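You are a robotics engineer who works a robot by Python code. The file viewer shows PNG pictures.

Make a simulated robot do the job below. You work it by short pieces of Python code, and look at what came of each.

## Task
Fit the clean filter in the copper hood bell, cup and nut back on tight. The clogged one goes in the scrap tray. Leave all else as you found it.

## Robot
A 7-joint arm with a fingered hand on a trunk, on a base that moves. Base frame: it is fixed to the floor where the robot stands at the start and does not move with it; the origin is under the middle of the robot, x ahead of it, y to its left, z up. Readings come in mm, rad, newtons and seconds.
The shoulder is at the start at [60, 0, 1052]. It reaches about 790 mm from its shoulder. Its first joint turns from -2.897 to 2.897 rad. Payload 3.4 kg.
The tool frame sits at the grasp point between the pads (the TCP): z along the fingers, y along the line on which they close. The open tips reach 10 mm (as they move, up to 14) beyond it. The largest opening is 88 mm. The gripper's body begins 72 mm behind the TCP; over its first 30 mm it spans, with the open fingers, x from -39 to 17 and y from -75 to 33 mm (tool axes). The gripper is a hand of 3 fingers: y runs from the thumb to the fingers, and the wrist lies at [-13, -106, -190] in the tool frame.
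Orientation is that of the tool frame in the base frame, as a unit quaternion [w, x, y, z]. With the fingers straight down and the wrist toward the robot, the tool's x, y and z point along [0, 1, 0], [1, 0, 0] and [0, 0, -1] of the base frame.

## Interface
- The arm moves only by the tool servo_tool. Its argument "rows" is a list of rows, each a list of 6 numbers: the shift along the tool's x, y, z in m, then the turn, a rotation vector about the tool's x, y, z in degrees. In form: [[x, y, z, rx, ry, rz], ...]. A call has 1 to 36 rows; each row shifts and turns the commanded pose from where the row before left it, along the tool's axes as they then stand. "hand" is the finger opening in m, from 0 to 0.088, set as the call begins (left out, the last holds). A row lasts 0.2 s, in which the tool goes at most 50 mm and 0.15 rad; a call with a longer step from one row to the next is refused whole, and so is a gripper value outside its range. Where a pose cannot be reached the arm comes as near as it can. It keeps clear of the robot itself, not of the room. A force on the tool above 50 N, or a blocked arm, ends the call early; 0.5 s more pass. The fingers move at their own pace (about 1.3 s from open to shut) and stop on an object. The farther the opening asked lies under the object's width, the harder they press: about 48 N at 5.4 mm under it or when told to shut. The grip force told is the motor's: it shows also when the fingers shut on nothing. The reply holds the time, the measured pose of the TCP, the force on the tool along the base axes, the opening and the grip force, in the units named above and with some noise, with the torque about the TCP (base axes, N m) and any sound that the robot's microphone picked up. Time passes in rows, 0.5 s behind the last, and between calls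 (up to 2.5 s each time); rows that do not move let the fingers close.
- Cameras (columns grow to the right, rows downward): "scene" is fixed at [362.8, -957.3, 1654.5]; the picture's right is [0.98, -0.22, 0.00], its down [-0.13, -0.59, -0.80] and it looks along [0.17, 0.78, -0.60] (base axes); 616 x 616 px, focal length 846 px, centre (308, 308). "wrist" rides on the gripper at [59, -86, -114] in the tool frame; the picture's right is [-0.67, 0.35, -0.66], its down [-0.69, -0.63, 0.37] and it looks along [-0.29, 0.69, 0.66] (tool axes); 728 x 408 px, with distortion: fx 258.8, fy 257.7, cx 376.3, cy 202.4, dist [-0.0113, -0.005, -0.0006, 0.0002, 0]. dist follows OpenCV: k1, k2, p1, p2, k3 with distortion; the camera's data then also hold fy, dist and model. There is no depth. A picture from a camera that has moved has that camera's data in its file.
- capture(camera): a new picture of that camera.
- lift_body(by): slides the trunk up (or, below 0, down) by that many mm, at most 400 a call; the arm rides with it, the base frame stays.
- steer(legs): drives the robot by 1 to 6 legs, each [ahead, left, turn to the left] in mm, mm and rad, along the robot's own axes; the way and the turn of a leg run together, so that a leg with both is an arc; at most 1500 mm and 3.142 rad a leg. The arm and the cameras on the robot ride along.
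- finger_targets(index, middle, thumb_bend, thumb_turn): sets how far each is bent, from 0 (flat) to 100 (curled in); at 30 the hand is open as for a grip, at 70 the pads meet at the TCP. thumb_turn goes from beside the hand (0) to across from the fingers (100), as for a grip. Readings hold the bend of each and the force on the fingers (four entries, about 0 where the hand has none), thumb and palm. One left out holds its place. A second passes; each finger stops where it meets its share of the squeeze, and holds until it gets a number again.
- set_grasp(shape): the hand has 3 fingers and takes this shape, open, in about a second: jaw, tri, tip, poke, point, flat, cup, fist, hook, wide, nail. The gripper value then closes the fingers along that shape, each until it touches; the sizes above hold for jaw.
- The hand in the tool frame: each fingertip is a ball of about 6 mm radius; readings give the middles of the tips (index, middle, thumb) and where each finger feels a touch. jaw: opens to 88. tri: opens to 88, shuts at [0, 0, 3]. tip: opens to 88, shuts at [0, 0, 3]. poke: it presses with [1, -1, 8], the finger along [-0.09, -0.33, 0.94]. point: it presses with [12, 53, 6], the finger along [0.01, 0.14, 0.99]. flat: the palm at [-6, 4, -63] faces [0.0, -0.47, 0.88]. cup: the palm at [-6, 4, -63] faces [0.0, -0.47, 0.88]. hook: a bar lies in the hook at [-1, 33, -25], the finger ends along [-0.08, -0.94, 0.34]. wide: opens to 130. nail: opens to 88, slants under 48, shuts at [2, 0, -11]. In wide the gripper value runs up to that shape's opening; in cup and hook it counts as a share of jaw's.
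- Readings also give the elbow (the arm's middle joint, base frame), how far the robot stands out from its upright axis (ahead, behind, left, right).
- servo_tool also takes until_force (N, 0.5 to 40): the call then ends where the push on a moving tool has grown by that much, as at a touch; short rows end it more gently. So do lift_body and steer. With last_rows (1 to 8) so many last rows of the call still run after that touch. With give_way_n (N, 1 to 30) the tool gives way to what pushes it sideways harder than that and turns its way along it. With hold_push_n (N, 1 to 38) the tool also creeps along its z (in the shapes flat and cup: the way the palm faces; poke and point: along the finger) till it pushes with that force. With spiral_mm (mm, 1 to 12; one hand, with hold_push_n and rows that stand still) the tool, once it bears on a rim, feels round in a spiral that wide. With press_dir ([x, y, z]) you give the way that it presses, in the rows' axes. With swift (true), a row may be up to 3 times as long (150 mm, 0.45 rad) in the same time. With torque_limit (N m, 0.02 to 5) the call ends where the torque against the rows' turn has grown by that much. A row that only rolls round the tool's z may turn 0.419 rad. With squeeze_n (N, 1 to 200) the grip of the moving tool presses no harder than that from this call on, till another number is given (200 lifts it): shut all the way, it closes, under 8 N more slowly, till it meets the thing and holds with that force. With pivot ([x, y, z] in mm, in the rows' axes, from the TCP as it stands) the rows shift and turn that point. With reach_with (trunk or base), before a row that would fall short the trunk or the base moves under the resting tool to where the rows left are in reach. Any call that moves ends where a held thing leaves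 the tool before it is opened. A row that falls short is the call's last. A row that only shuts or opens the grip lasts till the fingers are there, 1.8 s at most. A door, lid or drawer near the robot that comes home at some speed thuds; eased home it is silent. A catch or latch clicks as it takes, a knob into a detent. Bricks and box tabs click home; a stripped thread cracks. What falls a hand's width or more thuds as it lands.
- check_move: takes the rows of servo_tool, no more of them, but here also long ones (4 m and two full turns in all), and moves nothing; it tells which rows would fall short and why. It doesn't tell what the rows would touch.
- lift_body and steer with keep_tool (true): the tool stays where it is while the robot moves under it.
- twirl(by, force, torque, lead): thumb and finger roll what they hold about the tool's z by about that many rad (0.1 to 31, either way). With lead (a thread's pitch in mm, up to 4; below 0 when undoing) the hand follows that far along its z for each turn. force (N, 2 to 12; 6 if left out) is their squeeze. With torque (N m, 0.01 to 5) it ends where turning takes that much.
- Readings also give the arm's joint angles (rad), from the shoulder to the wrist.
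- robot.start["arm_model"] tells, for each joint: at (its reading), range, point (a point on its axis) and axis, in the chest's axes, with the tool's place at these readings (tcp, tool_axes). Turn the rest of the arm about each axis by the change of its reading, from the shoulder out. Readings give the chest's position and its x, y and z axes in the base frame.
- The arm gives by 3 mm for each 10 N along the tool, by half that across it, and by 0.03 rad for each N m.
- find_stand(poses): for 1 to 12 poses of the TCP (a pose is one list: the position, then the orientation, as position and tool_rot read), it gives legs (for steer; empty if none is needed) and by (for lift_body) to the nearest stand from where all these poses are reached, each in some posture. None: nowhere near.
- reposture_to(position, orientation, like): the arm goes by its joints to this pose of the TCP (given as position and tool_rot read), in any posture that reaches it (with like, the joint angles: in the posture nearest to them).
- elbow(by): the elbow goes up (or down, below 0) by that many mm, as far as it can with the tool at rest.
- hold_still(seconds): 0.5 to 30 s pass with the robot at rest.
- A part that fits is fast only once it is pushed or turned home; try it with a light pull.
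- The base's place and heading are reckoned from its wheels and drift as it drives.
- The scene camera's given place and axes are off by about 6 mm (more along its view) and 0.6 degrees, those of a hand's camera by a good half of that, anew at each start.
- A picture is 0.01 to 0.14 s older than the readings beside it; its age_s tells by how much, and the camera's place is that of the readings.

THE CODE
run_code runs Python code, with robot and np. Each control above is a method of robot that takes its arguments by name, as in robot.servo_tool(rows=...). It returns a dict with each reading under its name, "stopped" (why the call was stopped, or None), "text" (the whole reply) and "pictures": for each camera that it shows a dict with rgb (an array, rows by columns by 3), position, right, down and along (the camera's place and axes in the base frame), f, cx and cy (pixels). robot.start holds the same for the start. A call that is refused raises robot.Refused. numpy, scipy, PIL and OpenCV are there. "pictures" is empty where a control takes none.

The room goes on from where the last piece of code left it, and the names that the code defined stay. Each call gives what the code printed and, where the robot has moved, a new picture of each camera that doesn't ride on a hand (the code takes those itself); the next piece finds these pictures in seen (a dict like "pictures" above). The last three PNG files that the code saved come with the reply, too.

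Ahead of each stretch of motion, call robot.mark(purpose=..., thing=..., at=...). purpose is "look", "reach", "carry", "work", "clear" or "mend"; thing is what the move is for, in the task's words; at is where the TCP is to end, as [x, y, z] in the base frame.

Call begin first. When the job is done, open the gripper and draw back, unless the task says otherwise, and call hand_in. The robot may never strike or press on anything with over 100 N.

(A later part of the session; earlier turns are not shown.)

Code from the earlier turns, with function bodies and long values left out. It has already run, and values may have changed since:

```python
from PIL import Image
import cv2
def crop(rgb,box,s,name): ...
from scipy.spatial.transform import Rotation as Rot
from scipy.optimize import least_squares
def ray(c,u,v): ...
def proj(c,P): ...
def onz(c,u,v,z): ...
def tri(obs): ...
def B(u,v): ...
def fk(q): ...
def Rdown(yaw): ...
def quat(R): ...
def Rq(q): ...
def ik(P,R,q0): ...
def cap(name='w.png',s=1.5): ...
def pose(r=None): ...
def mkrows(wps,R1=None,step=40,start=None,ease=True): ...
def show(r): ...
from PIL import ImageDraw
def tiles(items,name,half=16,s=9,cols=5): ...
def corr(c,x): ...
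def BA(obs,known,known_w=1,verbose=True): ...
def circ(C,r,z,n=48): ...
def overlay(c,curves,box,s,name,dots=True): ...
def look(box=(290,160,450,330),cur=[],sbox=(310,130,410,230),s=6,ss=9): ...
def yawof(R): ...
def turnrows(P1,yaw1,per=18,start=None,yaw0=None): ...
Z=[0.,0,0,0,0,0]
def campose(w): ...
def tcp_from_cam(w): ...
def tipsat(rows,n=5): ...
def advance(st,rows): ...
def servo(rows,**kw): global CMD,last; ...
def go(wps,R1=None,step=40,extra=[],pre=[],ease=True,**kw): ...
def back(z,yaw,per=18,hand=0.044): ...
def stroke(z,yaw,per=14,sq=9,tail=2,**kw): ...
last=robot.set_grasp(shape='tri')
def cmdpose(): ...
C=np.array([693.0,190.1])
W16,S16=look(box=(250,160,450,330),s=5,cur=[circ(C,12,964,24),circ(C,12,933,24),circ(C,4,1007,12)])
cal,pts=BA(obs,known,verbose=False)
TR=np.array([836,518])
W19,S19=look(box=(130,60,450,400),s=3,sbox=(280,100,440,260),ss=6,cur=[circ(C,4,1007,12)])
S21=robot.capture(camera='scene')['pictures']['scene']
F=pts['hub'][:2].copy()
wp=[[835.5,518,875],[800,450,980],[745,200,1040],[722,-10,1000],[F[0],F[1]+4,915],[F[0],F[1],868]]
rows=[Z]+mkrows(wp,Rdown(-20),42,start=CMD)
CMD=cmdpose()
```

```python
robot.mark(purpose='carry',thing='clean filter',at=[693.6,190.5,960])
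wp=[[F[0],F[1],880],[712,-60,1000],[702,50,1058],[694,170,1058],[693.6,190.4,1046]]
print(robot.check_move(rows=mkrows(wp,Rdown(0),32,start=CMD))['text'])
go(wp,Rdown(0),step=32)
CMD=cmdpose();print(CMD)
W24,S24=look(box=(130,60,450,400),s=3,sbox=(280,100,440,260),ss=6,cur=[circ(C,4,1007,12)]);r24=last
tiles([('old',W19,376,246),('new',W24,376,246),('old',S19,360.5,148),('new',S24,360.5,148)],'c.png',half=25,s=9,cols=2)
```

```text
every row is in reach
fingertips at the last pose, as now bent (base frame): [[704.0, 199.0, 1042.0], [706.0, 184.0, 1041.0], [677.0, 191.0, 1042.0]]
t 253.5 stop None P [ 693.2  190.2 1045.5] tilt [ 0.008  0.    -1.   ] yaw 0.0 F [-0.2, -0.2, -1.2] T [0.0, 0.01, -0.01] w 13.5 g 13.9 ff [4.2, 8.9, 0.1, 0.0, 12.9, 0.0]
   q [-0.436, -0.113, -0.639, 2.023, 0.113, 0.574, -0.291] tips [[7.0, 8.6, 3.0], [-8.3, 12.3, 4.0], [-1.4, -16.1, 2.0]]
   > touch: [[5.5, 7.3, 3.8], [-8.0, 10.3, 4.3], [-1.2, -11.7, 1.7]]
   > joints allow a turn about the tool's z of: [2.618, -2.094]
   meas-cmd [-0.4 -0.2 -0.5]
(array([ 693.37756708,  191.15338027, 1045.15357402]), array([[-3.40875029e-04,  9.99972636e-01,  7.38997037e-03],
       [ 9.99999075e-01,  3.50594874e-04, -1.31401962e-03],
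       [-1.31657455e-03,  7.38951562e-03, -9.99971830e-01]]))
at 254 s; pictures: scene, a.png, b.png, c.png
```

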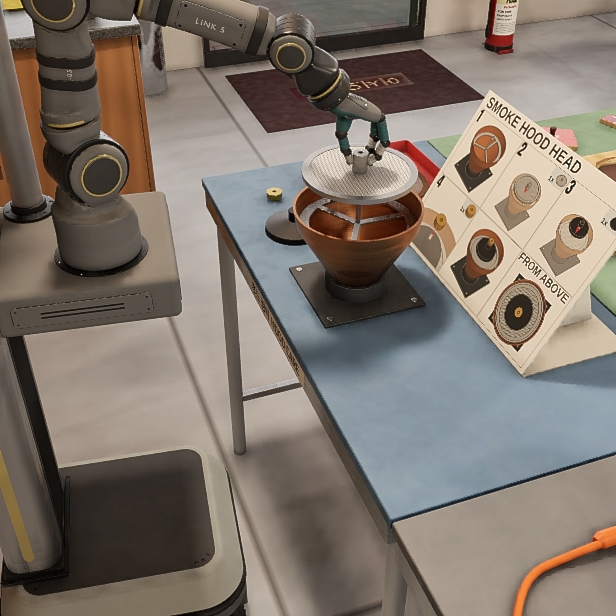

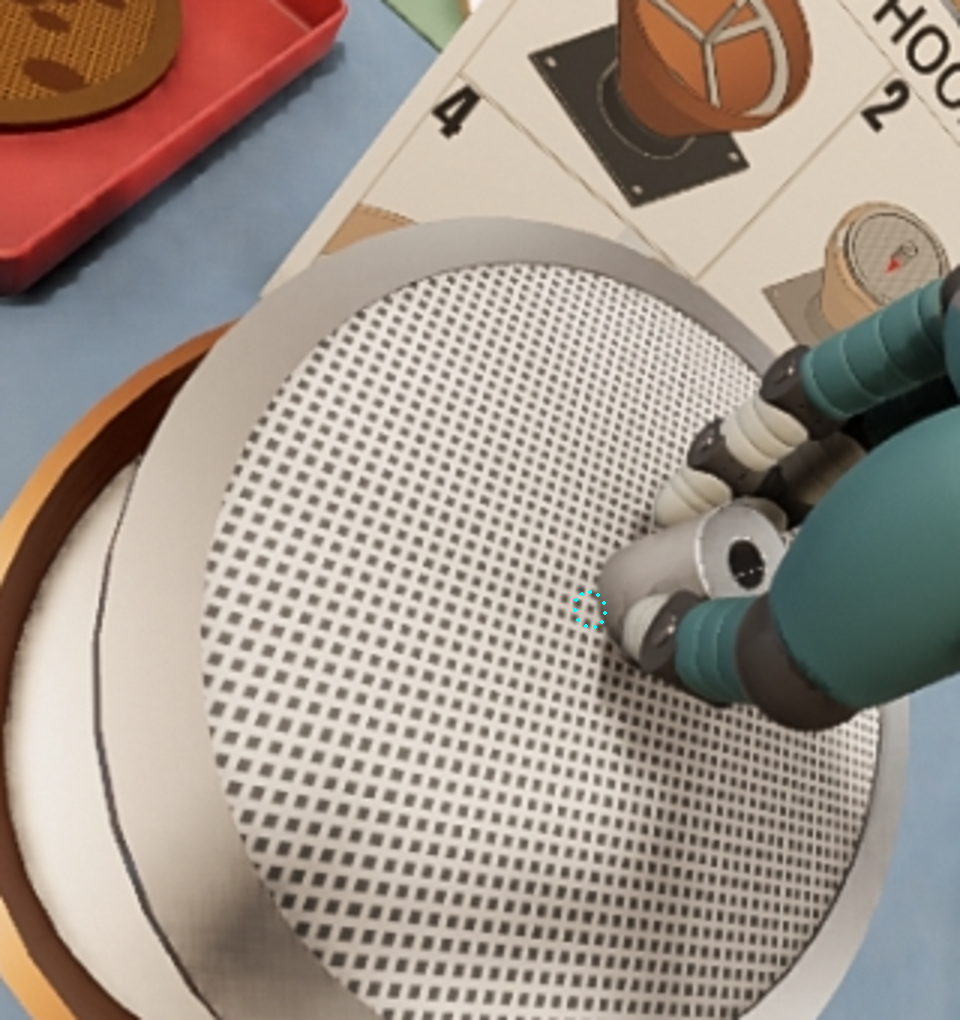

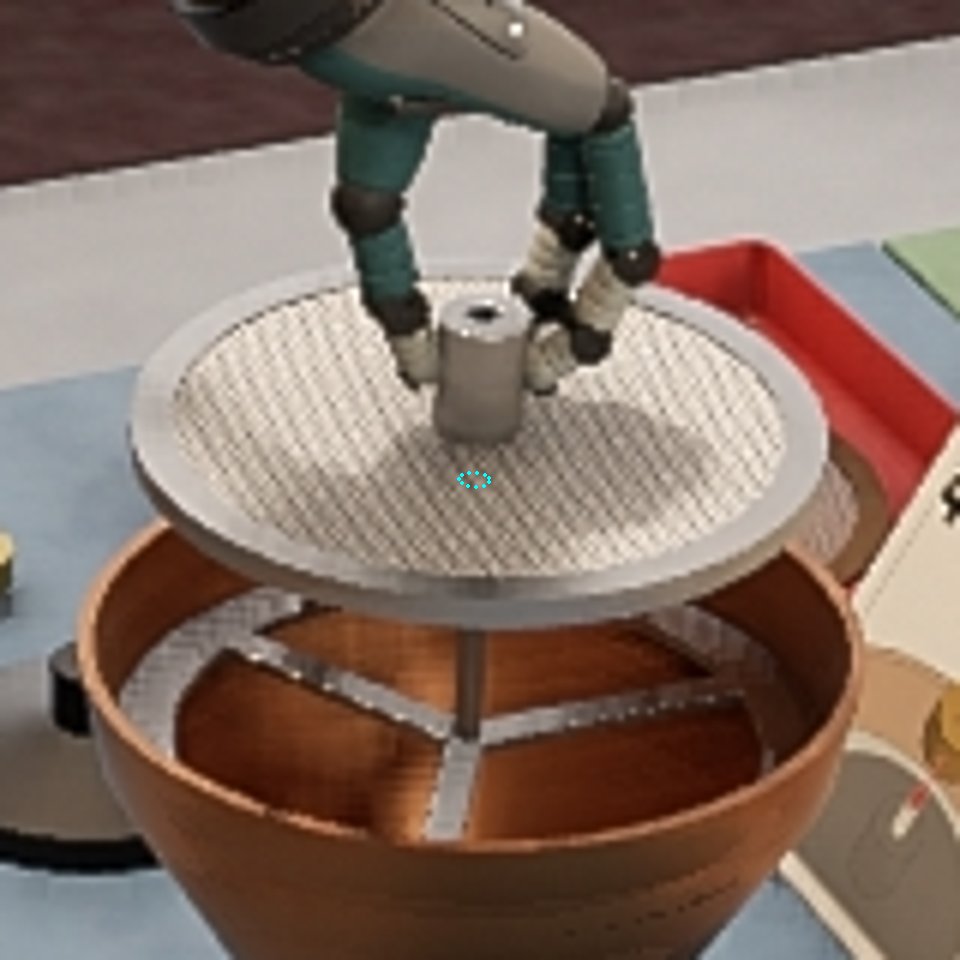

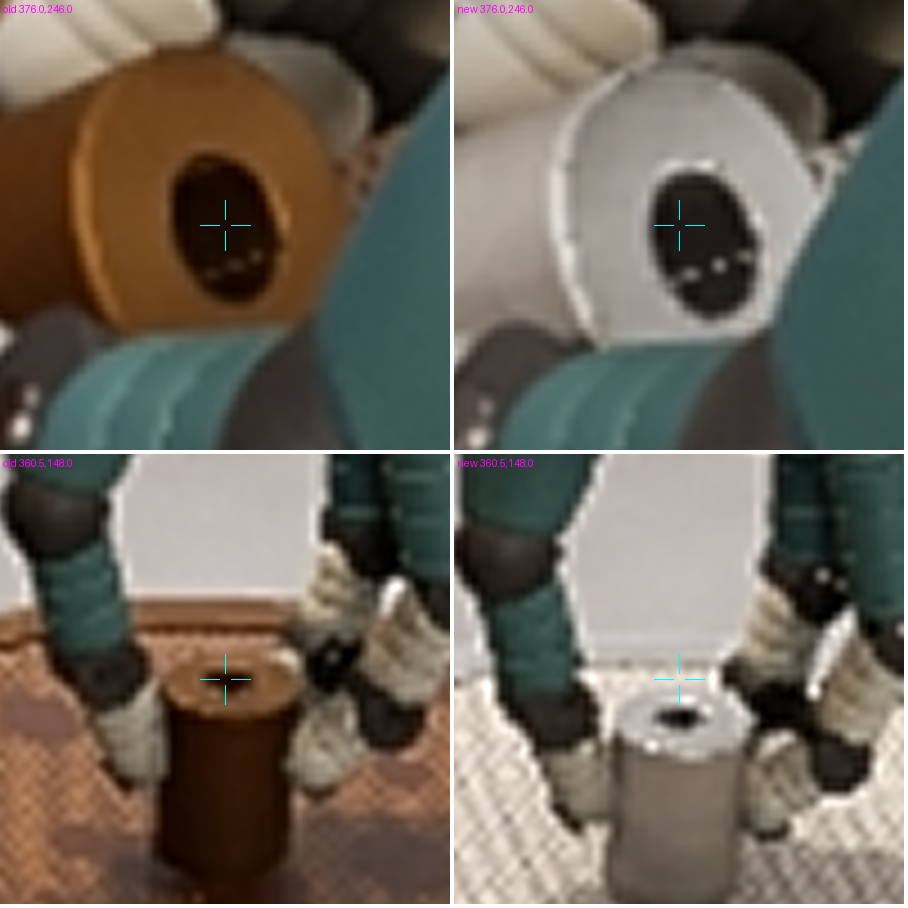

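```python
T=np.array([693.9,192.9])
go([[T[0],T[1],1040],[T[0],T[1],1030],[T[0],T[1],1010]],Rdown(0),step=3.5,until_force=3.5)
W25,S25=look(sbox=(300,110,420,230),ss=8)
```

```text
t 256.5 stop stopped in row 12: the force on the tool changed by as much as was asked; the commanded pose now lies on the row's line, as far along as the tool got P [ 692.9  193.9 1015.6] tilt [-0.001 -0.001 -1.   ] yaw -0.0 F [1.0, -0.4, 0.3] T [-0.03, -0.05, 0.02] w 13.7 g 14.0 ff [4.3, 9.5, 0.0, 0.0, 12.3, 0.1]
   q [-0.445, -0.072, -0.649, 2.086, 0.178, 0.487, -0.344] tips [[7.0, 8.6, 3.0], [-8.3, 12.3, 4.0], [-1.4, -16.1, 2.0]]
   > touch: [[5.0, 5.8, 2.8], [-8.5, 10.1, 4.1], [-1.0, -12.6, 2.6]]
   > joints allow a turn about the tool's z of: [0.0, 0.0]
   > stopped in row 12: the force on the tool changed by as much as was asked; the commanded pose now lies on the row's line, as far along as the tool got
   resync [ 693.9  192.7 1014.5] [-0.001 -0.001 -1.   ]
at 257 s; pictures: scene, a.png, b.png
```

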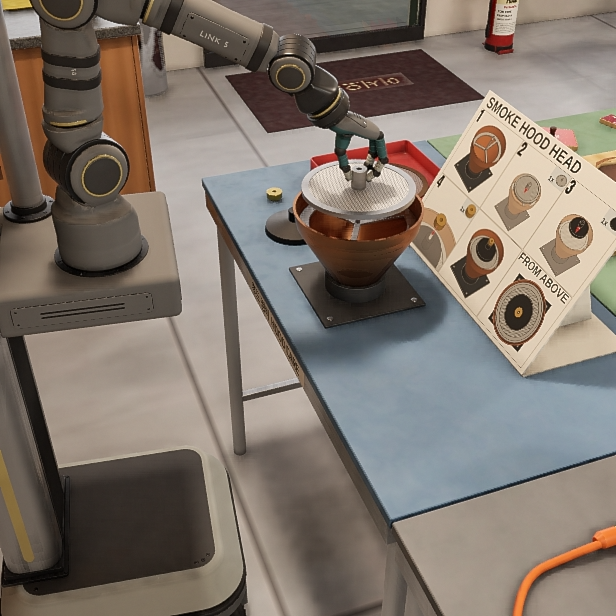

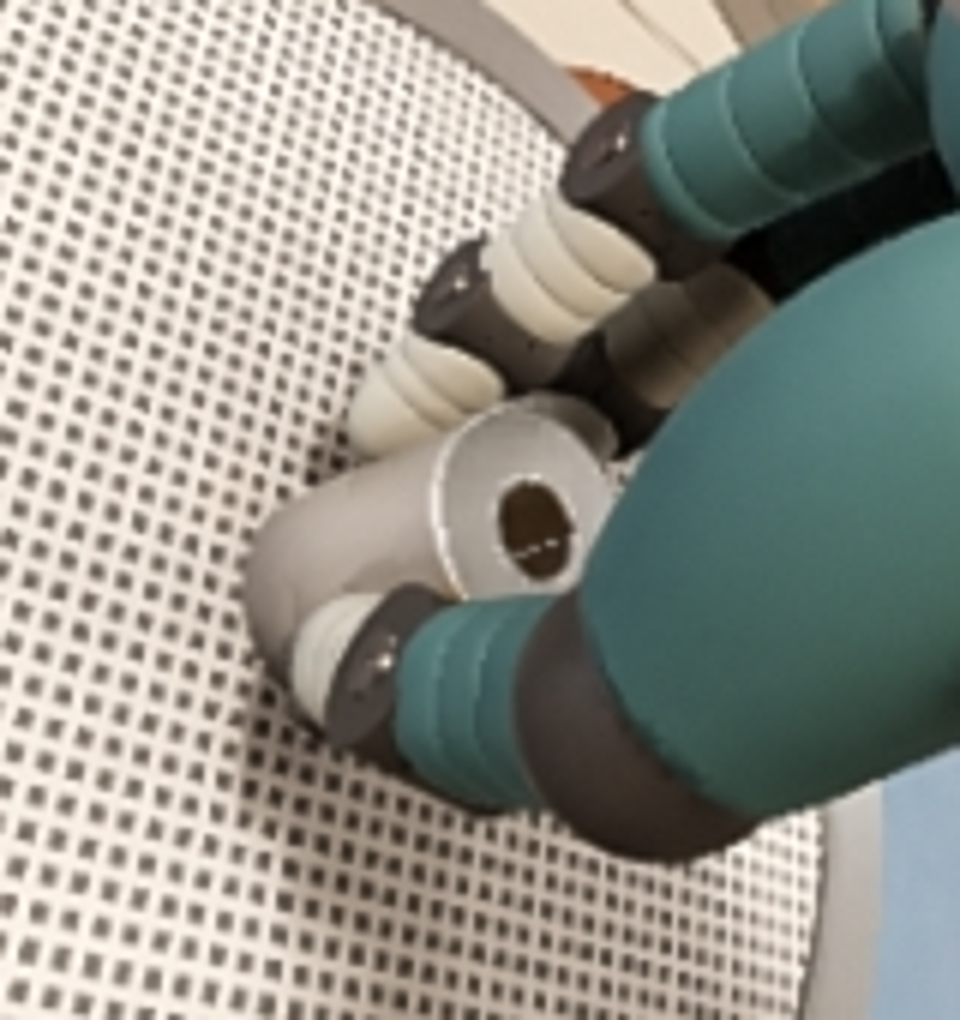

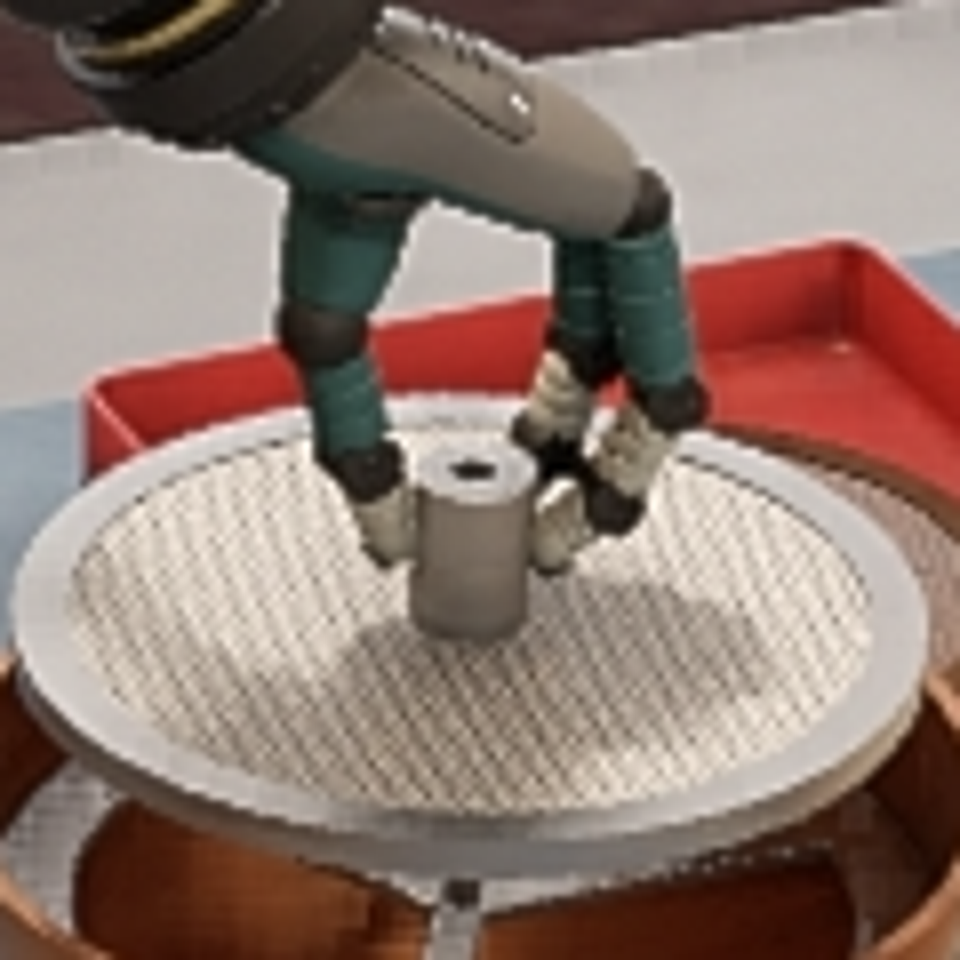

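```python
T=np.array([694.8,192.0])
go([[T[0],T[1],1012],[T[0],T[1],990],[T[0],T[1],952]],Rdown(0),step=4.5,until_force=6)
W26,S26=look(sbox=(290,140,430,260),ss=7)
```

```text
t 257.6 stop stopped in row 3: the force on the tool changed by as much as was asked; the commanded pose now lies on the row's line, as far along as the tool got P [ 695.   193.5 1013.7] tilt [-0.001 -0.001 -1.   ] yaw -0.0 F [-0.2, 1.1, -0.6] T [-0.01, -0.01, 0.0] w 13.7 g 13.6 ff [4.4, 8.5, 0.1, 0.1, 12.7, 0.0]
   q [-0.443, -0.063, -0.653, 2.08, 0.195, 0.487, -0.36] tips [[7.0, 8.6, 3.0], [-8.3, 12.3, 4.0], [-1.4, -16.1, 2.0]]
   > touch: [[4.9, 5.9, 3.0], [-8.4, 10.0, 4.4], [-0.9, -12.1, 2.0]]
   > joints allow a turn about the tool's z of: [0.0, 0.0]
   > stopped in row 3: the force on the tool changed by as much as was asked; the commanded pose now lies on the row's line, as far along as the tool got
   resync [ 694.9  191.9 1014.3] [-0.001 -0.001 -1.   ]
at 258 s; pictures: scene, a.png, b.png
```

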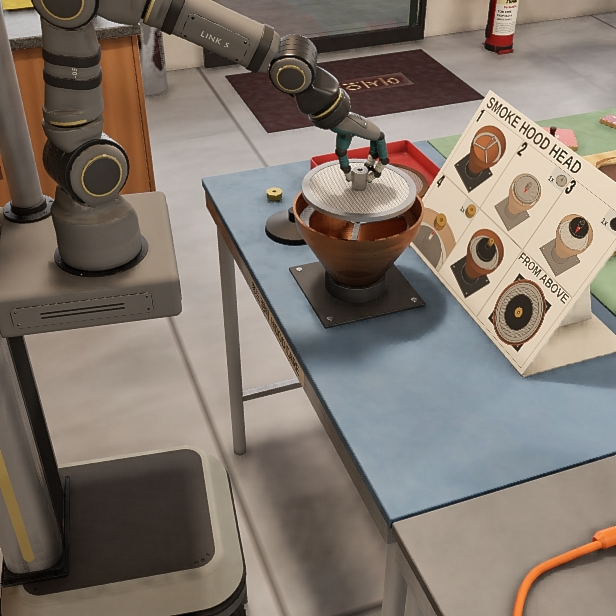

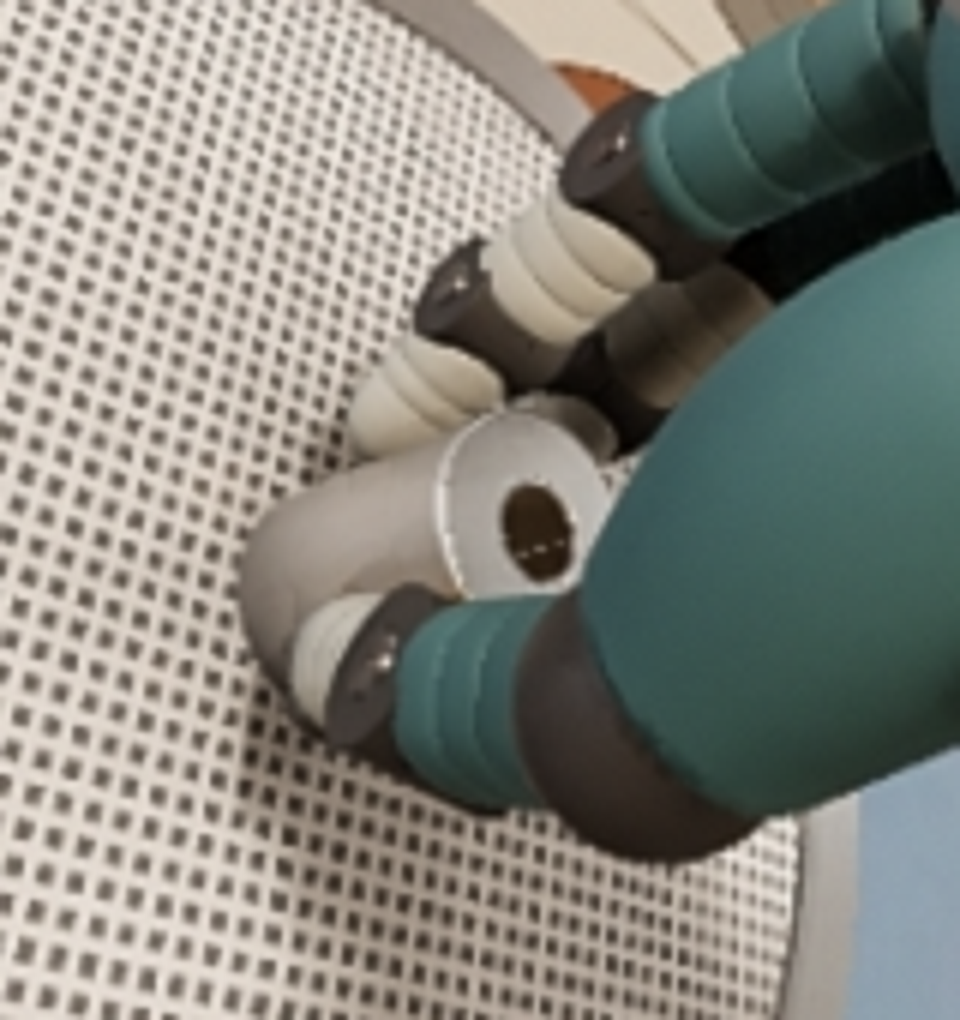

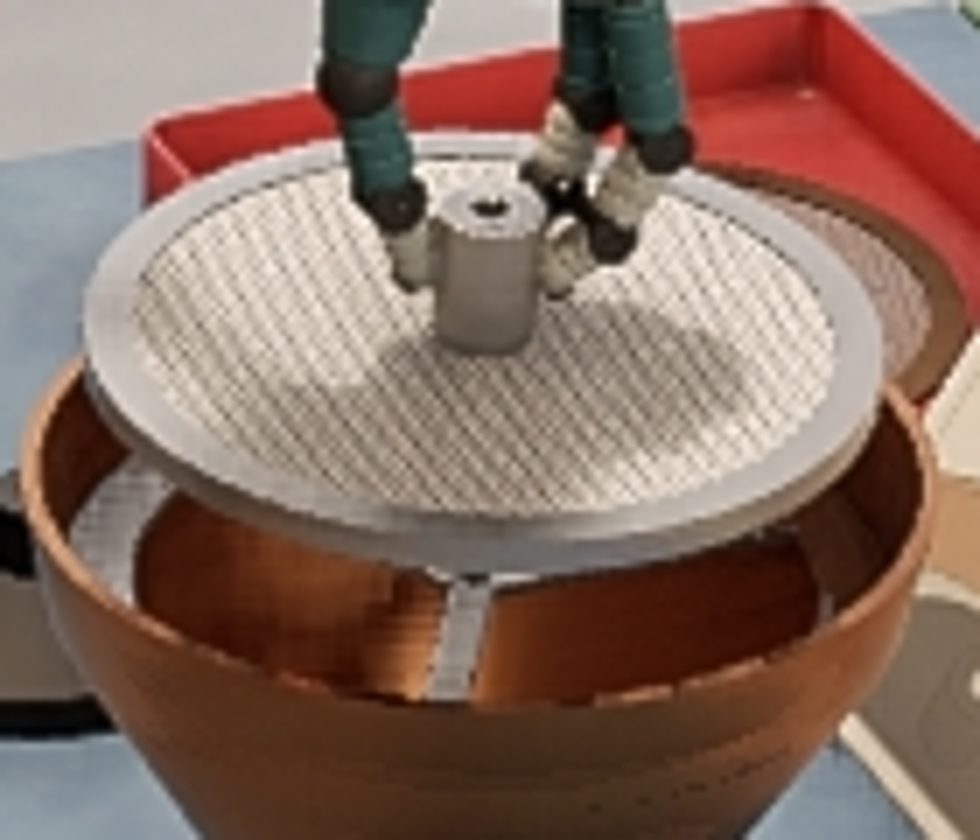

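```python
P,R=pose()
overlay(W26,[circ(C,105,957,72),circ(P[:2],91,P[2]-21,72)],(60,0,560,408),2.6,'a.png')
overlay(W16,[circ(C,105,957,72),circ(C,91,936,72)],(60,0,560,408),2.6,'b.png')
```

```text
at 258 s; pictures: a.png, b.png
```

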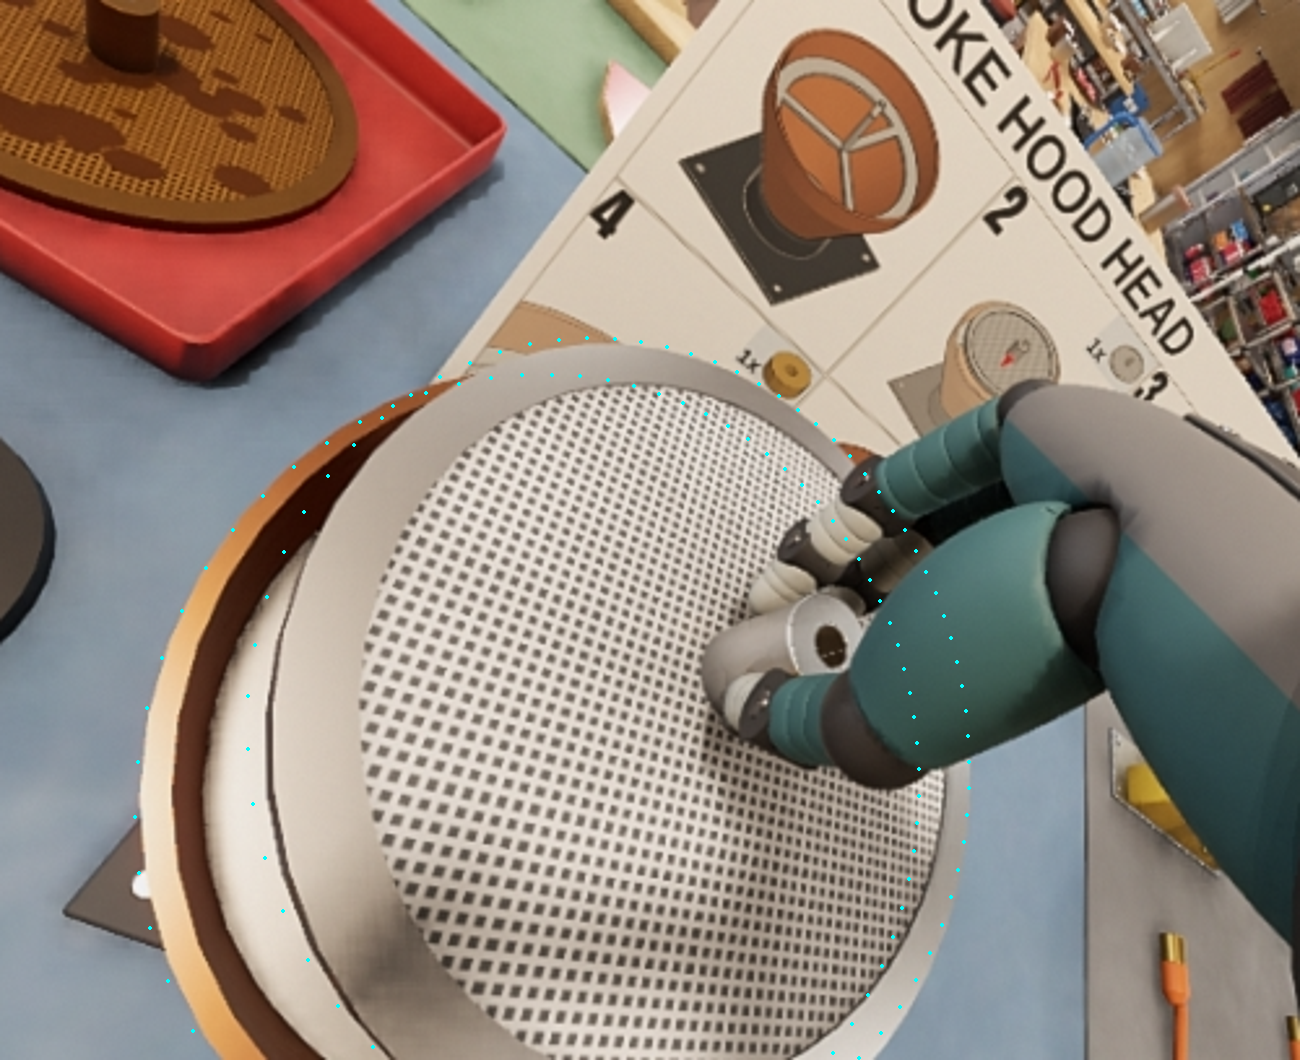

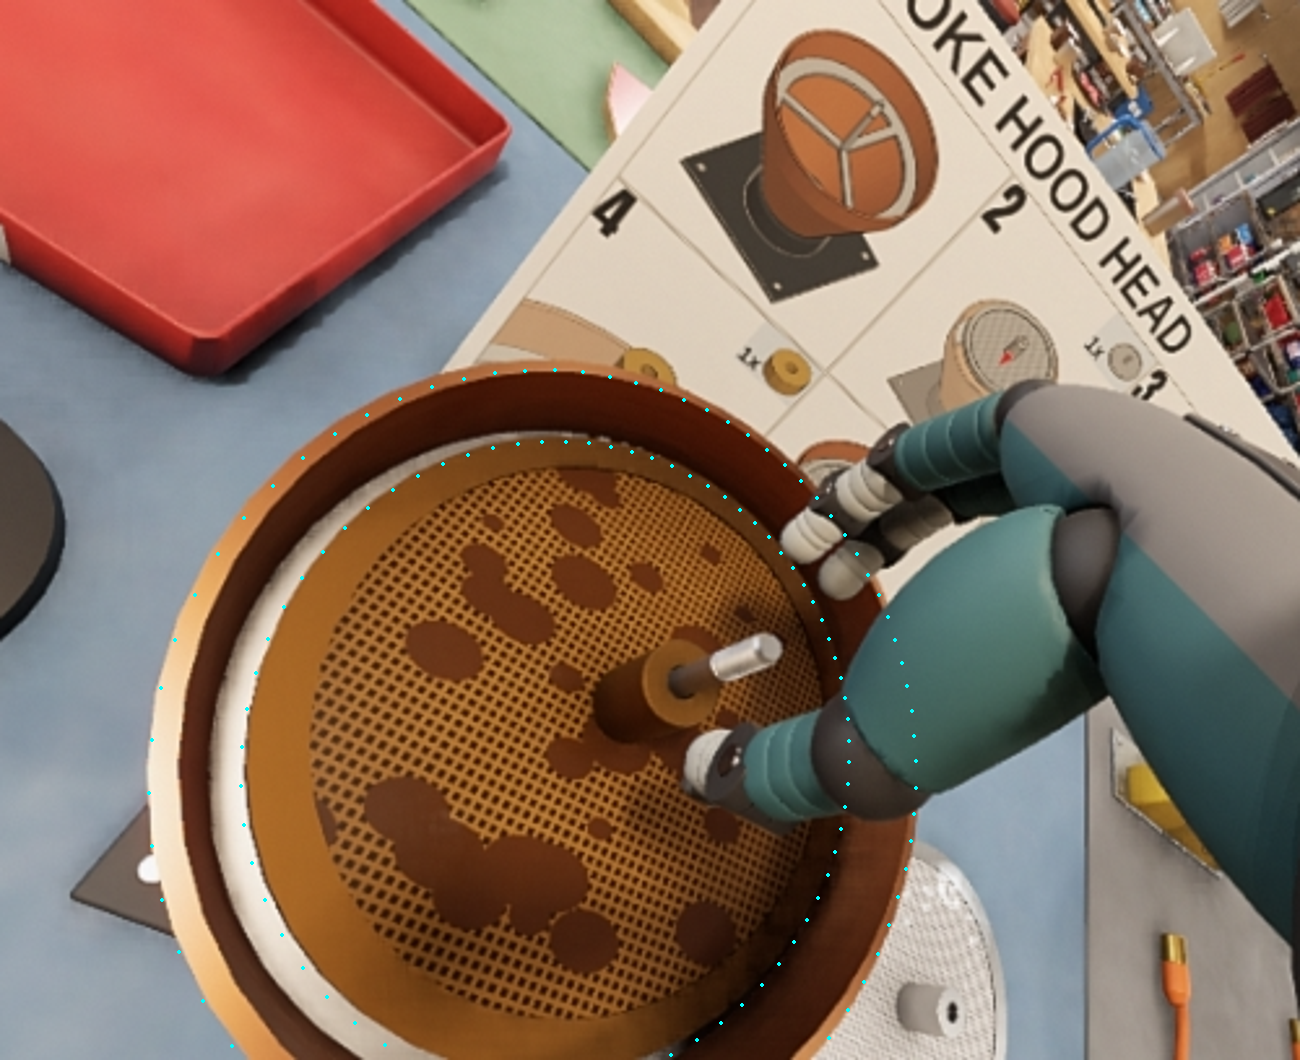

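```python
from scipy.ndimage import map_coordinates, gaussian_filter
def gray(c): return cv2.cvtColor(c['rgb'],cv2.COLOR_RGB2GRAY)
def movecam(c,x):
    A=np.array([c['right'],c['down'],c['along']]).T
    A2=Rot.from_rotvec(x[3:]/1000).as_matrix()@A
    d=dict(c);d['position']=c['position']+x[:3];d['right'],d['down'],d['along']=A2.T;return d
n_card=np.cross(pts['n1x']-pts['cn'],pts['f1x']-pts['cn']);n_card/=np.linalg.norm(n_card)
def register(Wa,Wb,regions):
    ca,cb=corr(Wa,cal),corr(Wb,cal);ga,gb=gray(Wa),gray(Wb)
    ga=cv2.createCLAHE(2,(6,6)).apply(ga);gb=cv2.createCLAHE(2,(6,6)).apply(gb)
    X=[];UV=[]
    for kind,poly in regions:
        m=np.zeros_like(ga);cv2.fillPoly(m,[np.array(poly,np.int32)],255)
        p0=cv2.goodFeaturesToTrack(ga,40,0.05,5,mask=m)
        if p0 is None: continue
        Xs=[]
        for u,v in p0[:,0]+.5:
            o,d=ray(ca,u,v)
            if kind=='card': Xs.append(o+d*((pts['cn']-o)@n_card)/(d@n_card))
            elif kind=='far': Xs.append(o+d*3000)
            else: Xs.append(o+d*(kind-o[2])/d[2])
        Xs=np.array(Xs);g=(proj(cb,Xs)-.5).astype(np.float32)[:,None]
        p1,st,_=cv2.calcOpticalFlowPyrLK(ga,gb,p0,g,winSize=(13,13),maxLevel=1,flags=cv2.OPTFLOW_USE_INITIAL_FLOW)
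        ok=st[:,0]==1;X+=list(Xs[ok]);UV+=list(p1[ok,0]+.5)
    X=np.array(X);UV=np.array(UV)
    s=least_squares(lambda x:np.r_[(proj(movecam(cb,x),X)-UV).ravel()/0.3,x[:3]/2,x[3:]/5],np.zeros(6),loss='soft_l1')
    print('register',len(X),s.x.round(2),'med res',np.median(np.abs(s.fun[:-6]))*0.3,np.sqrt(np.diag(np.linalg.inv(s.jac.T@s.jac))).round(2))
    return movecam(cb,s.x)
regs=[('card',[(300,75),(370,5),(405,5),(520,135),(440,135),(380,130),(300,110)]),('far',[(480,5),(600,5),(640,120),(560,140)]),(834,[(125,120),(150,120),(150,136),(125,136)]),(834,[(245,40),(262,40),(262,58),(245,58)]),(804,[(80,335),(100,335),(100,355),(80,355)])]
c26=register(W16,W26,regs);c16=corr(W16,cal)
def edgefit(c,rgb,curvefun,x0,sel,search=(5,2.5,1.5),prior=None):
    img=gaussian_filter(rgb.astype(float),(0.7,0.7,0));x=np.array(x0,float)
    for sr in search:
        uv=proj(c,curvefun(x));t=np.gradient(uv,axis=0);n=np.c_[t[:,1],-t[:,0]];n/=np.linalg.norm(n,axis=1)[:,None]
        ok=np.array([sel(u,v) and 6<u<rgb.shape[1]-6 and 6<v<rgb.shape[0]-6 for u,v in uv])
        ss=np.arange(-sr,sr+.01,.1);tg=uv.copy()
        for i in np.where(ok)[0]:
            q=uv[i]+ss[:,None]*n[i]-.5
            pr=np.stack([map_coordinates(img[...,k],[q[:,1],q[:,0]],order=3,prefilter=False) for k in range(3)],1)
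            g=np.linalg.norm(np.gradient(pr,axis=0),axis=1);tg[i]=uv[i]+ss[g.argmax()]*n[i]
        def f(x):
            r_=(((proj(c,curvefun(x))-tg)*n).sum(1)[ok])/0.4
            return r_ if prior is None else np.r_[r_,prior(x)]
        s=least_squares(f,x,loss='soft_l1');x=s.x
    print('fit',x.round(2),'n',ok.sum(),'res',(np.median(np.abs(s.fun))*0.4).round(2))
    return x
nothand=lambda u,v: not(u>355 and 165<v<312)
xb16=edgefit(c16,W16['rgb'],lambda x:circ(x[:2],x[2],957,150),[693,190,106],lambda u,v:u<200)
xb26=edgefit(c26,W26['rgb'],lambda x:circ(x[:2],xb16[2],957,150),xb16[:2],lambda u,v:u<200)
xo=edgefit(c16,W16['rgb'],lambda x:circ(x[:2],x[2],x[3],150),[694,191,90.5,936.5],lambda u,v:u<300)
print('stud top by W16',onz(c16,355.8,250.2,1006.8),'old hub',onz(c16,322.2,262.6,966.4))
```

```text
Traceback (most recent call last):
  File "code46", line 31, in <module>
    c26=register(W16,W26,regs);c16=corr(W16,cal)
  File "code46", line 24, in register
    p1,st,_=cv2.calcOpticalFlowPyrLK(ga,gb,p0,g,winSize=(13,13),maxLevel=1,flags=cv2.OPTFLOW_USE_INITIAL_FLOW)
            ~~~~~~~~~~~~~~~~~~~~~~~~^^^^^^^^^^^^^^^^^^^^^^^^^^^^^^^^^^^^^^^^^^^^^^^^^^^^^^^^^^^^^^^^^^^^^^^^^^
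cv2.error: OpenCV(4.12.0) :-1: error: (-5:Bad argument) in function 'calcOpticalFlowPyrLK'
> Overload resolution failed:
>  - Layout of the output array nextPts is incompatible with cv::Mat
>  - Expected Ptr<cv::UMat> for argument 'nextPts'
at 258 s; pictures: none, as the robot has not moved
```

```python
def register(Wa,Wb,regions):
    ca,cb=corr(Wa,cal),corr(Wb,cal);ga,gb=gray(Wa),gray(Wb)
    ga=cv2.createCLAHE(2,(6,6)).apply(ga);gb=cv2.createCLAHE(2,(6,6)).apply(gb)
    X=[];UV=[]
    for kind,poly in regions:
        m=np.zeros_like(ga);cv2.fillPoly(m,[np.array(poly,np.int32)],255)
        p0=cv2.goodFeaturesToTrack(ga,40 if isinstance(kind,str) else 3,0.05,5,mask=m)
        if p0 is None: continue
        Xs=[]
        for u,v in p0[:,0]+.5:
            o,d=ray(ca,u,v)
            if kind=='card': Xs.append(o+d*((pts['cn']-o)@n_card)/(d@n_card))
            elif kind=='far': Xs.append(o+d*3000)
            else: Xs.append(o+d*(kind-o[2])/d[2])
        Xs=np.array(Xs);g=np.array((proj(cb,Xs)-.5),np.float32).reshape(-1,1,2).copy()
        p1,st,_=cv2.calcOpticalFlowPyrLK(ga,gb,p0,g,winSize=(13,13),maxLevel=1,flags=cv2.OPTFLOW_USE_INITIAL_FLOW)
        ok=st[:,0]==1;X+=list(Xs[ok]);UV+=list(p1[ok,0]+.5)
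    X=np.array(X);UV=np.array(UV)
    s=least_squares(lambda x:np.r_[(proj(movecam(cb,x),X)-UV).ravel()/0.3,x[:3]/2,x[3:]/5],np.zeros(6),loss='soft_l1')
    print('register',len(X),s.x.round(2),'med res',np.median(np.abs(s.fun[:-6]))*0.3,np.sqrt(np.diag(np.linalg.inv(s.jac.T@s.jac))).round(2))
    return movecam(cb,s.x)
c26=register(W16,W26,regs);c16=corr(W16,cal)
def edgefit(c,rgb,curvefun,x0,sel,search=(5,2.5,1.5),prior=None):
    img=gaussian_filter(rgb.astype(float),(0.7,0.7,0));x=np.array(x0,float)
    for sr in search:
        uv=proj(c,curvefun(x));t=np.gradient(uv,axis=0);n=np.c_[t[:,1],-t[:,0]];n/=np.linalg.norm(n,axis=1)[:,None]
        ok=np.array([sel(u,v) and 6<u<rgb.shape[1]-6 and 6<v<rgb.shape[0]-6 for u,v in uv])
        ss=np.arange(-sr,sr+.01,.1);tg=uv.copy()
        for i in np.where(ok)[0]:
            q=uv[i]+ss[:,None]*n[i]-.5
            pr=np.stack([map_coordinates(img[...,k],[q[:,1],q[:,0]],order=3,prefilter=False) for k in range(3)],1)
            g=np.linalg.norm(np.gradient(pr,axis=0),axis=1);tg[i]=uv[i]+ss[g.argmax()]*n[i]
        def f(x):
            r_=(((proj(c,curvefun(x))-tg)*n).sum(1)[ok])/0.4
            return r_ if prior is None else np.r_[r_,prior(x)]
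        s=least_squares(f,x,loss='soft_l1');x=s.x
    print('fit',x.round(2),'n',ok.sum(),'res',(np.median(np.abs(s.fun))*0.4).round(2))
    return x
nothand=lambda u,v: not(u>355 and 165<v<312)
xb16=edgefit(c16,W16['rgb'],lambda x:circ(x[:2],x[2],957,150),[693,190,106],lambda u,v:u<200)
xb26=edgefit(c26,W26['rgb'],lambda x:circ(x[:2],xb16[2],957,150),xb16[:2],lambda u,v:u<200)
xo=edgefit(c16,W16['rgb'],lambda x:circ(x[:2],x[2],936.4,150),[694,191,90.5],lambda u,v:u<300)
print('stud top by W16',onz(c16,355.8,250.2,1006.8),'old hub',onz(c16,322.2,262.6,966.4))
def tcirc(x,r,dz=0,n=150):
    Rt=Rot.from_rotvec([x[3],x[4],0],degrees=True).as_matrix()
    return circ([0,0],r,dz,n)@Rt.T+x[:3]
def fitfilter(c,W,hub,x0,r):
    # coarse start from the hub's hole, then the outer top edge
    return edgefit(c,W['rgb'],lambda x:tcirc(x,r),x0,nothand,search=(7,4,2),prior=lambda x:(proj(c,tcirc(x,0,30,1))[0]-hub)/0.3)
xf=fitfilter(c26,W26,[290+538/6,160+533/6],[695,191,992,2,1.5],xo[2])
print('bottom',tcirc(xf,0,-7,1),'top',tcirc(xf,0,30,1))
def ov2(c,rgb,curves,box,s,name):
    im=Image.fromarray(rgb).crop(box);im=im.resize((int(im.width*s),int(im.height*s)),Image.BICUBIC);d=ImageDraw.Draw(im)
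    for cv in curves:
        for u,v in (proj(c,cv)-box[:2])*s: d.ellipse([u-1.5,v-1.5,u+1.5,v+1.5],fill=(0,255,255))
    im.save(name)
ov2(c26,W26['rgb'],[tcirc(xf,xo[2]),tcirc(xf,12,30,24),tcirc(xf,12,0,24),circ(xb26,xb16[2],957,100)],(100,110,460,408),3.5,'a.png')
ov2(corr(S26,cal),S26['rgb'],[tcirc(xf,xo[2],0,60),tcirc(xf,12,30,24),circ(xb26,xb16[2],957,60)],(285,140,435,260),7,'b.png')
```

```text
register 87 [ 0.03  1.39  0.5  -0.64  0.1  -1.3 ] med res 0.04255781901926525 [0.13 0.12 0.1  0.44 0.22 0.17]
fit [695.46 190.38 106.68] n 31 res 0.17
fit [695.48 190.52] n 30 res 0.2
fit [695.18 190.07  91.72] n 58 res 0.51
stud top by W16 [ 693.61107476  190.77319499 1006.8       ] old hub [694.58904172 191.02580896 966.4       ]
fit [6.9451e+02 1.9001e+02 9.9331e+02 2.3800e+00 7.0000e-01] n 81 res 0.2
bottom [[694.42824037 190.29643971 986.31982704]] top [[ 694.88008065  188.7620423  1023.28523607]]
at 258 s; pictures: a.png, b.png
```

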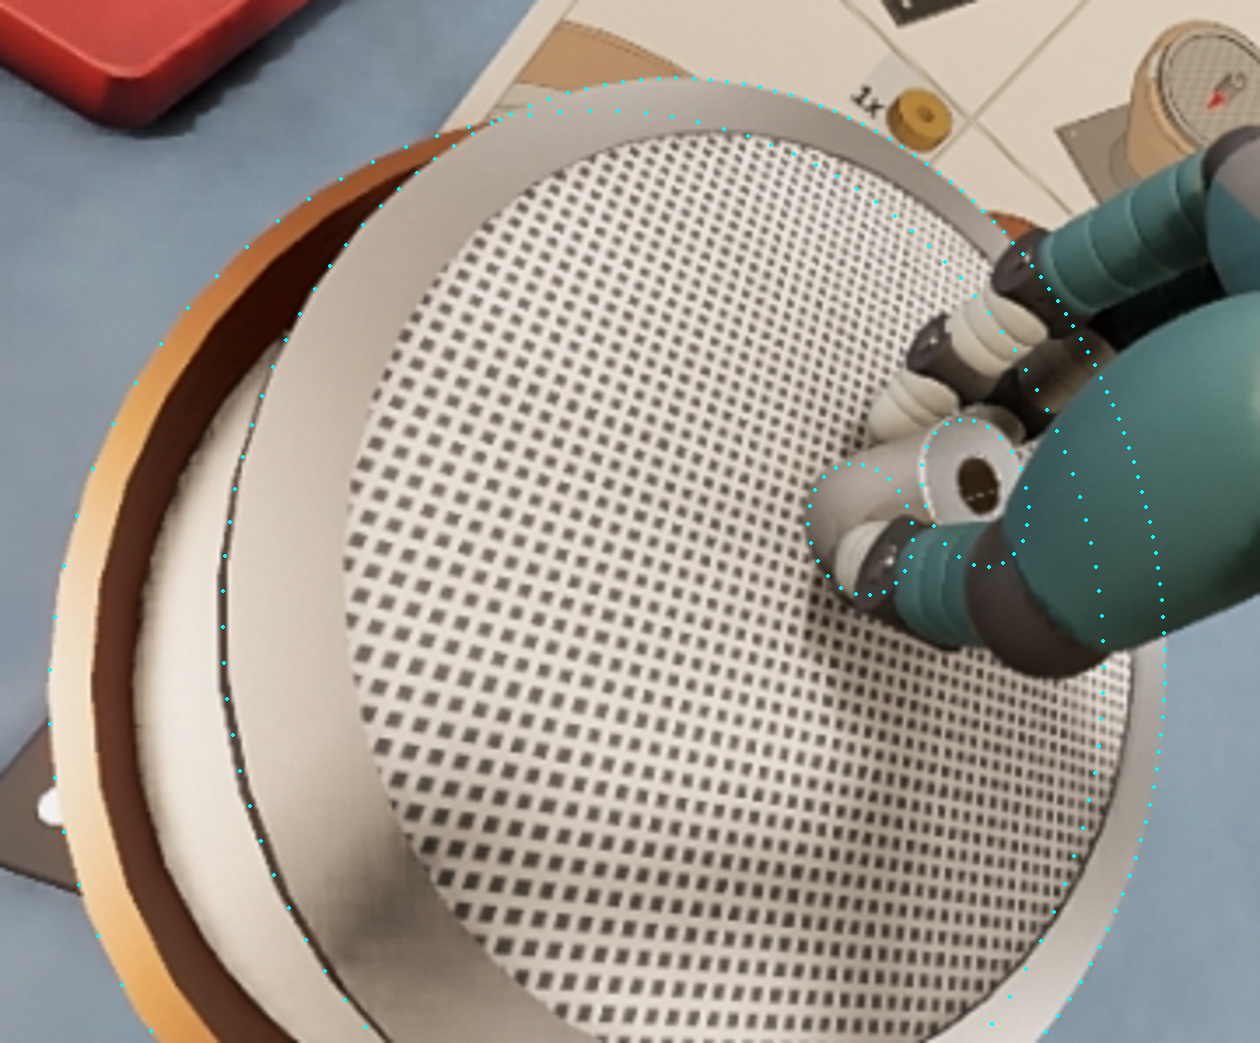

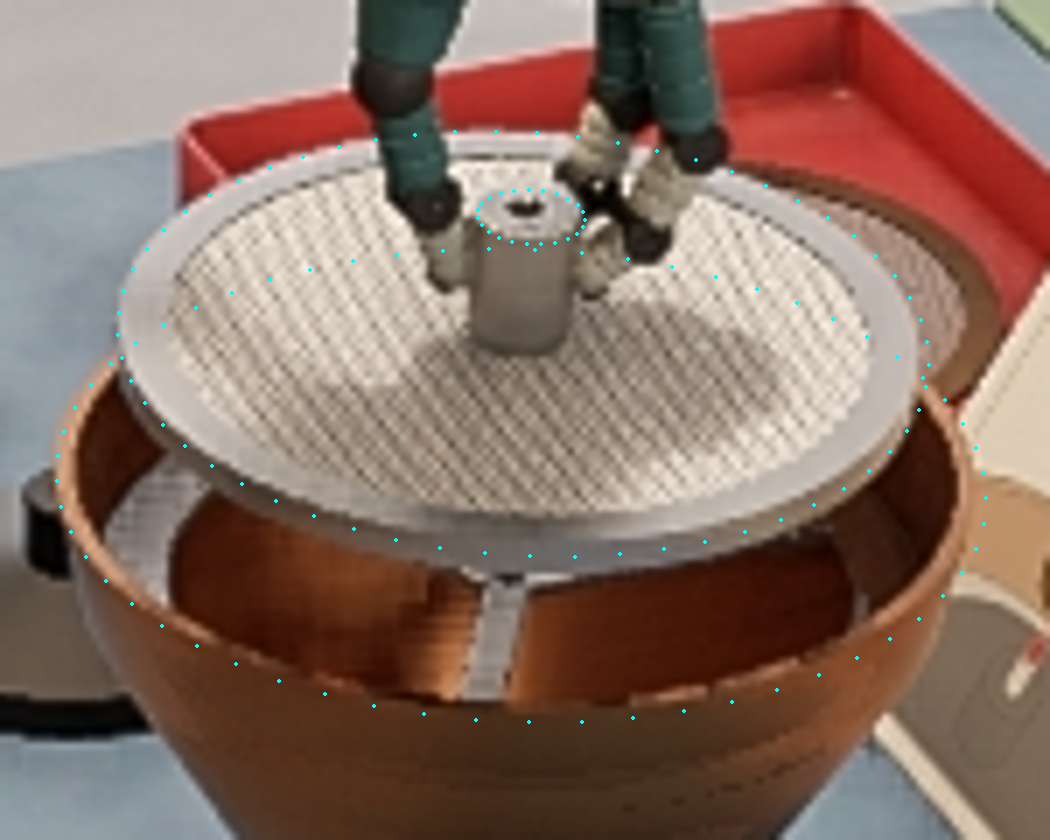

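```python
def hole(W,u,v,rad=11):
    g=gray(W).astype(float);yy,xx=np.mgrid[:g.shape[0],:g.shape[1]]+.5
    m=(np.hypot(xx-u,yy-v)<rad);th=(np.percentile(g[m],15)+np.percentile(g[m],85))/2
    b=((g<th)&m).astype(np.uint8);b=cv2.morphologyEx(b,cv2.MORPH_CLOSE,np.ones((3,3),np.uint8))>0
    return np.array([xx[b].mean(),yy[b].mean()])
regs2=regs[:2]
cs={}
for n,W in dict(W19=W19,W24=W24,W25=W25,W26=W26).items():
    c=register(W16,W,regs);cs[n]=c
    h=hole(W,376 if n=='W19' else 379,246.2 if n=='W19' else 248.4)
    P=tcp_from_cam(W)[0]
    for r_ in (90.5,):
        x=fitfilter(c,W,h,[P[0],P[1]-1,P[2]-20,0,0],r_)
        print(n,h.round(2),'bottom',tcirc(x,0,-7,1).round(1),'top',tcirc(x,0,30,1).round(1),'cam',c['position'].round(1))
xo2=edgefit(c16,W16['rgb'],lambda x:circ(x[:2],90.5,x[2],150),[694,191,937],lambda u,v:u<300)
print('shank top',onz(c16,250+428/5,160+487/5,986))
```

```text
register 87 [3.   0.33 3.9  0.   7.43 0.2 ] med res 0.18964131425720157 [0.21 0.17 0.17 0.66 0.31 0.19]
fit [6.94830e+02 1.90100e+02 1.03333e+03 1.78000e+00 4.60000e-01] n 83 res 0.16
W19 [375.92 246.53] bottom [[ 694.8  190.3 1026.3]] top [[ 695.1  189.2 1063.3]] cam [ 611.6  248.2 1168.5]
register 87 [2.04 0.52 2.48 0.87 6.38 0.04] med res 0.1629084772603875 [0.18 0.17 0.15 0.65 0.31 0.2 ]
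fit [6.93760e+02 1.87610e+02 1.02741e+03 1.84000e+00 4.70000e-01] n 81 res 0.19
W24 [379.13 248.29] bottom [[ 693.7  187.8 1020.4]] top [[ 694.   186.6 1057.4]] cam [ 610.7  247.4 1160.5]
register 87 [ 0.09  0.02  0.92 -0.62  0.59 -1.26] med res 0.05882239281270074 [0.13 0.12 0.1  0.46 0.22 0.17]
fit [693.83 191.74 989.29   3.33  -2.88] n 83 res 0.43
W25 [379.44 248.6 ] bottom [[694.2 192.1 982.3]] top [[ 692.3  190.  1019.2]] cam [ 609.5  252.2 1129. ]
register 87 [ 0.03  1.39  0.5  -0.64  0.1  -1.3 ] med res 0.04255781901926525 [0.13 0.12 0.1  0.44 0.22 0.17]
fit [6.9344e+02 1.9086e+02 9.9505e+02 2.3000e+00 6.4000e-01] n 81 res 0.19
W26 [379.73 249.  ] bottom [[693.4 191.1 988.1]] top [[ 693.8  189.7 1025. ]] cam [ 610.5  251.1 1128.2]
fit [694.   190.83 938.93] n 58 res 0.51
shank top [693.16707234 191.74424171 986.        ]
at 258 s; pictures: none, as the robot has not moved
```

```python
res={}
for n,W,x0 in [('W19',W19,[694.8,190.1,1033.3,1.8,.5]),('W24',W24,[693.8,187.6,1027.4,1.8,.5]),('W25',W25,[692.8,191.5,995.8,1.5,0]),('W26',W26,[693.4,190.9,995,2.3,.6])]:
    c=cs[n]
    x=edgefit(c,W['rgb'],lambda x:tcirc(x,90.5,0,300),x0,lambda u,v:nothand(u,v),search=(4,3,2,1.5))
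    h=hole(W,376 if n=='W19' else 379,246.2 if n=='W19' else 248.4)
    o,d=ray(c,*h);ax=tcirc(x,0,1,1)[0]-x[:3]
    t=np.linalg.lstsq(np.c_[ax,-d],o-x[:3],rcond=None)
    print(n,'hub h',t[0][0].round(2),'miss',np.sqrt(t[1]).round(2),'bottom',tcirc(x,0,-7,1).round(1));res[n]=x
ims=[Image.fromarray(W['rgb']).crop((130,110,450,408)).resize((640,596),Image.BICUBIC) for W in (W24,W25,W26)]
g=np.stack([np.array(i.convert('L')) for i in ims],2);Image.fromarray(g).resize((1280,1192),Image.BICUBIC).save('a.png')
```

```text
fit [6.94850e+02 1.90090e+02 1.03327e+03 1.75000e+00 3.80000e-01] n 165 res 0.19
W19 hub h 31.03 miss [0.33] bottom [[ 694.8  190.3 1026.3]]
fit [6.93740e+02 1.87690e+02 1.02727e+03 1.68000e+00 3.10000e-01] n 163 res 0.2
W24 hub h 31.02 miss [0.51] bottom [[ 693.7  187.9 1020.3]]
fit [ 6.9293e+02  1.9120e+02  9.9603e+02  4.1000e-01 -2.5000e-01] n 163 res 0.2
W25 hub h 30.26 miss [0.54] bottom [[693.  191.3 989. ]]
fit [6.9345e+02 1.9080e+02 9.9509e+02 2.4000e+00 7.4000e-01] n 163 res 0.18
W26 hub h 30.14 miss [0.65] bottom [[693.4 191.1 988.1]]
at 258 s; pictures: a.png
```

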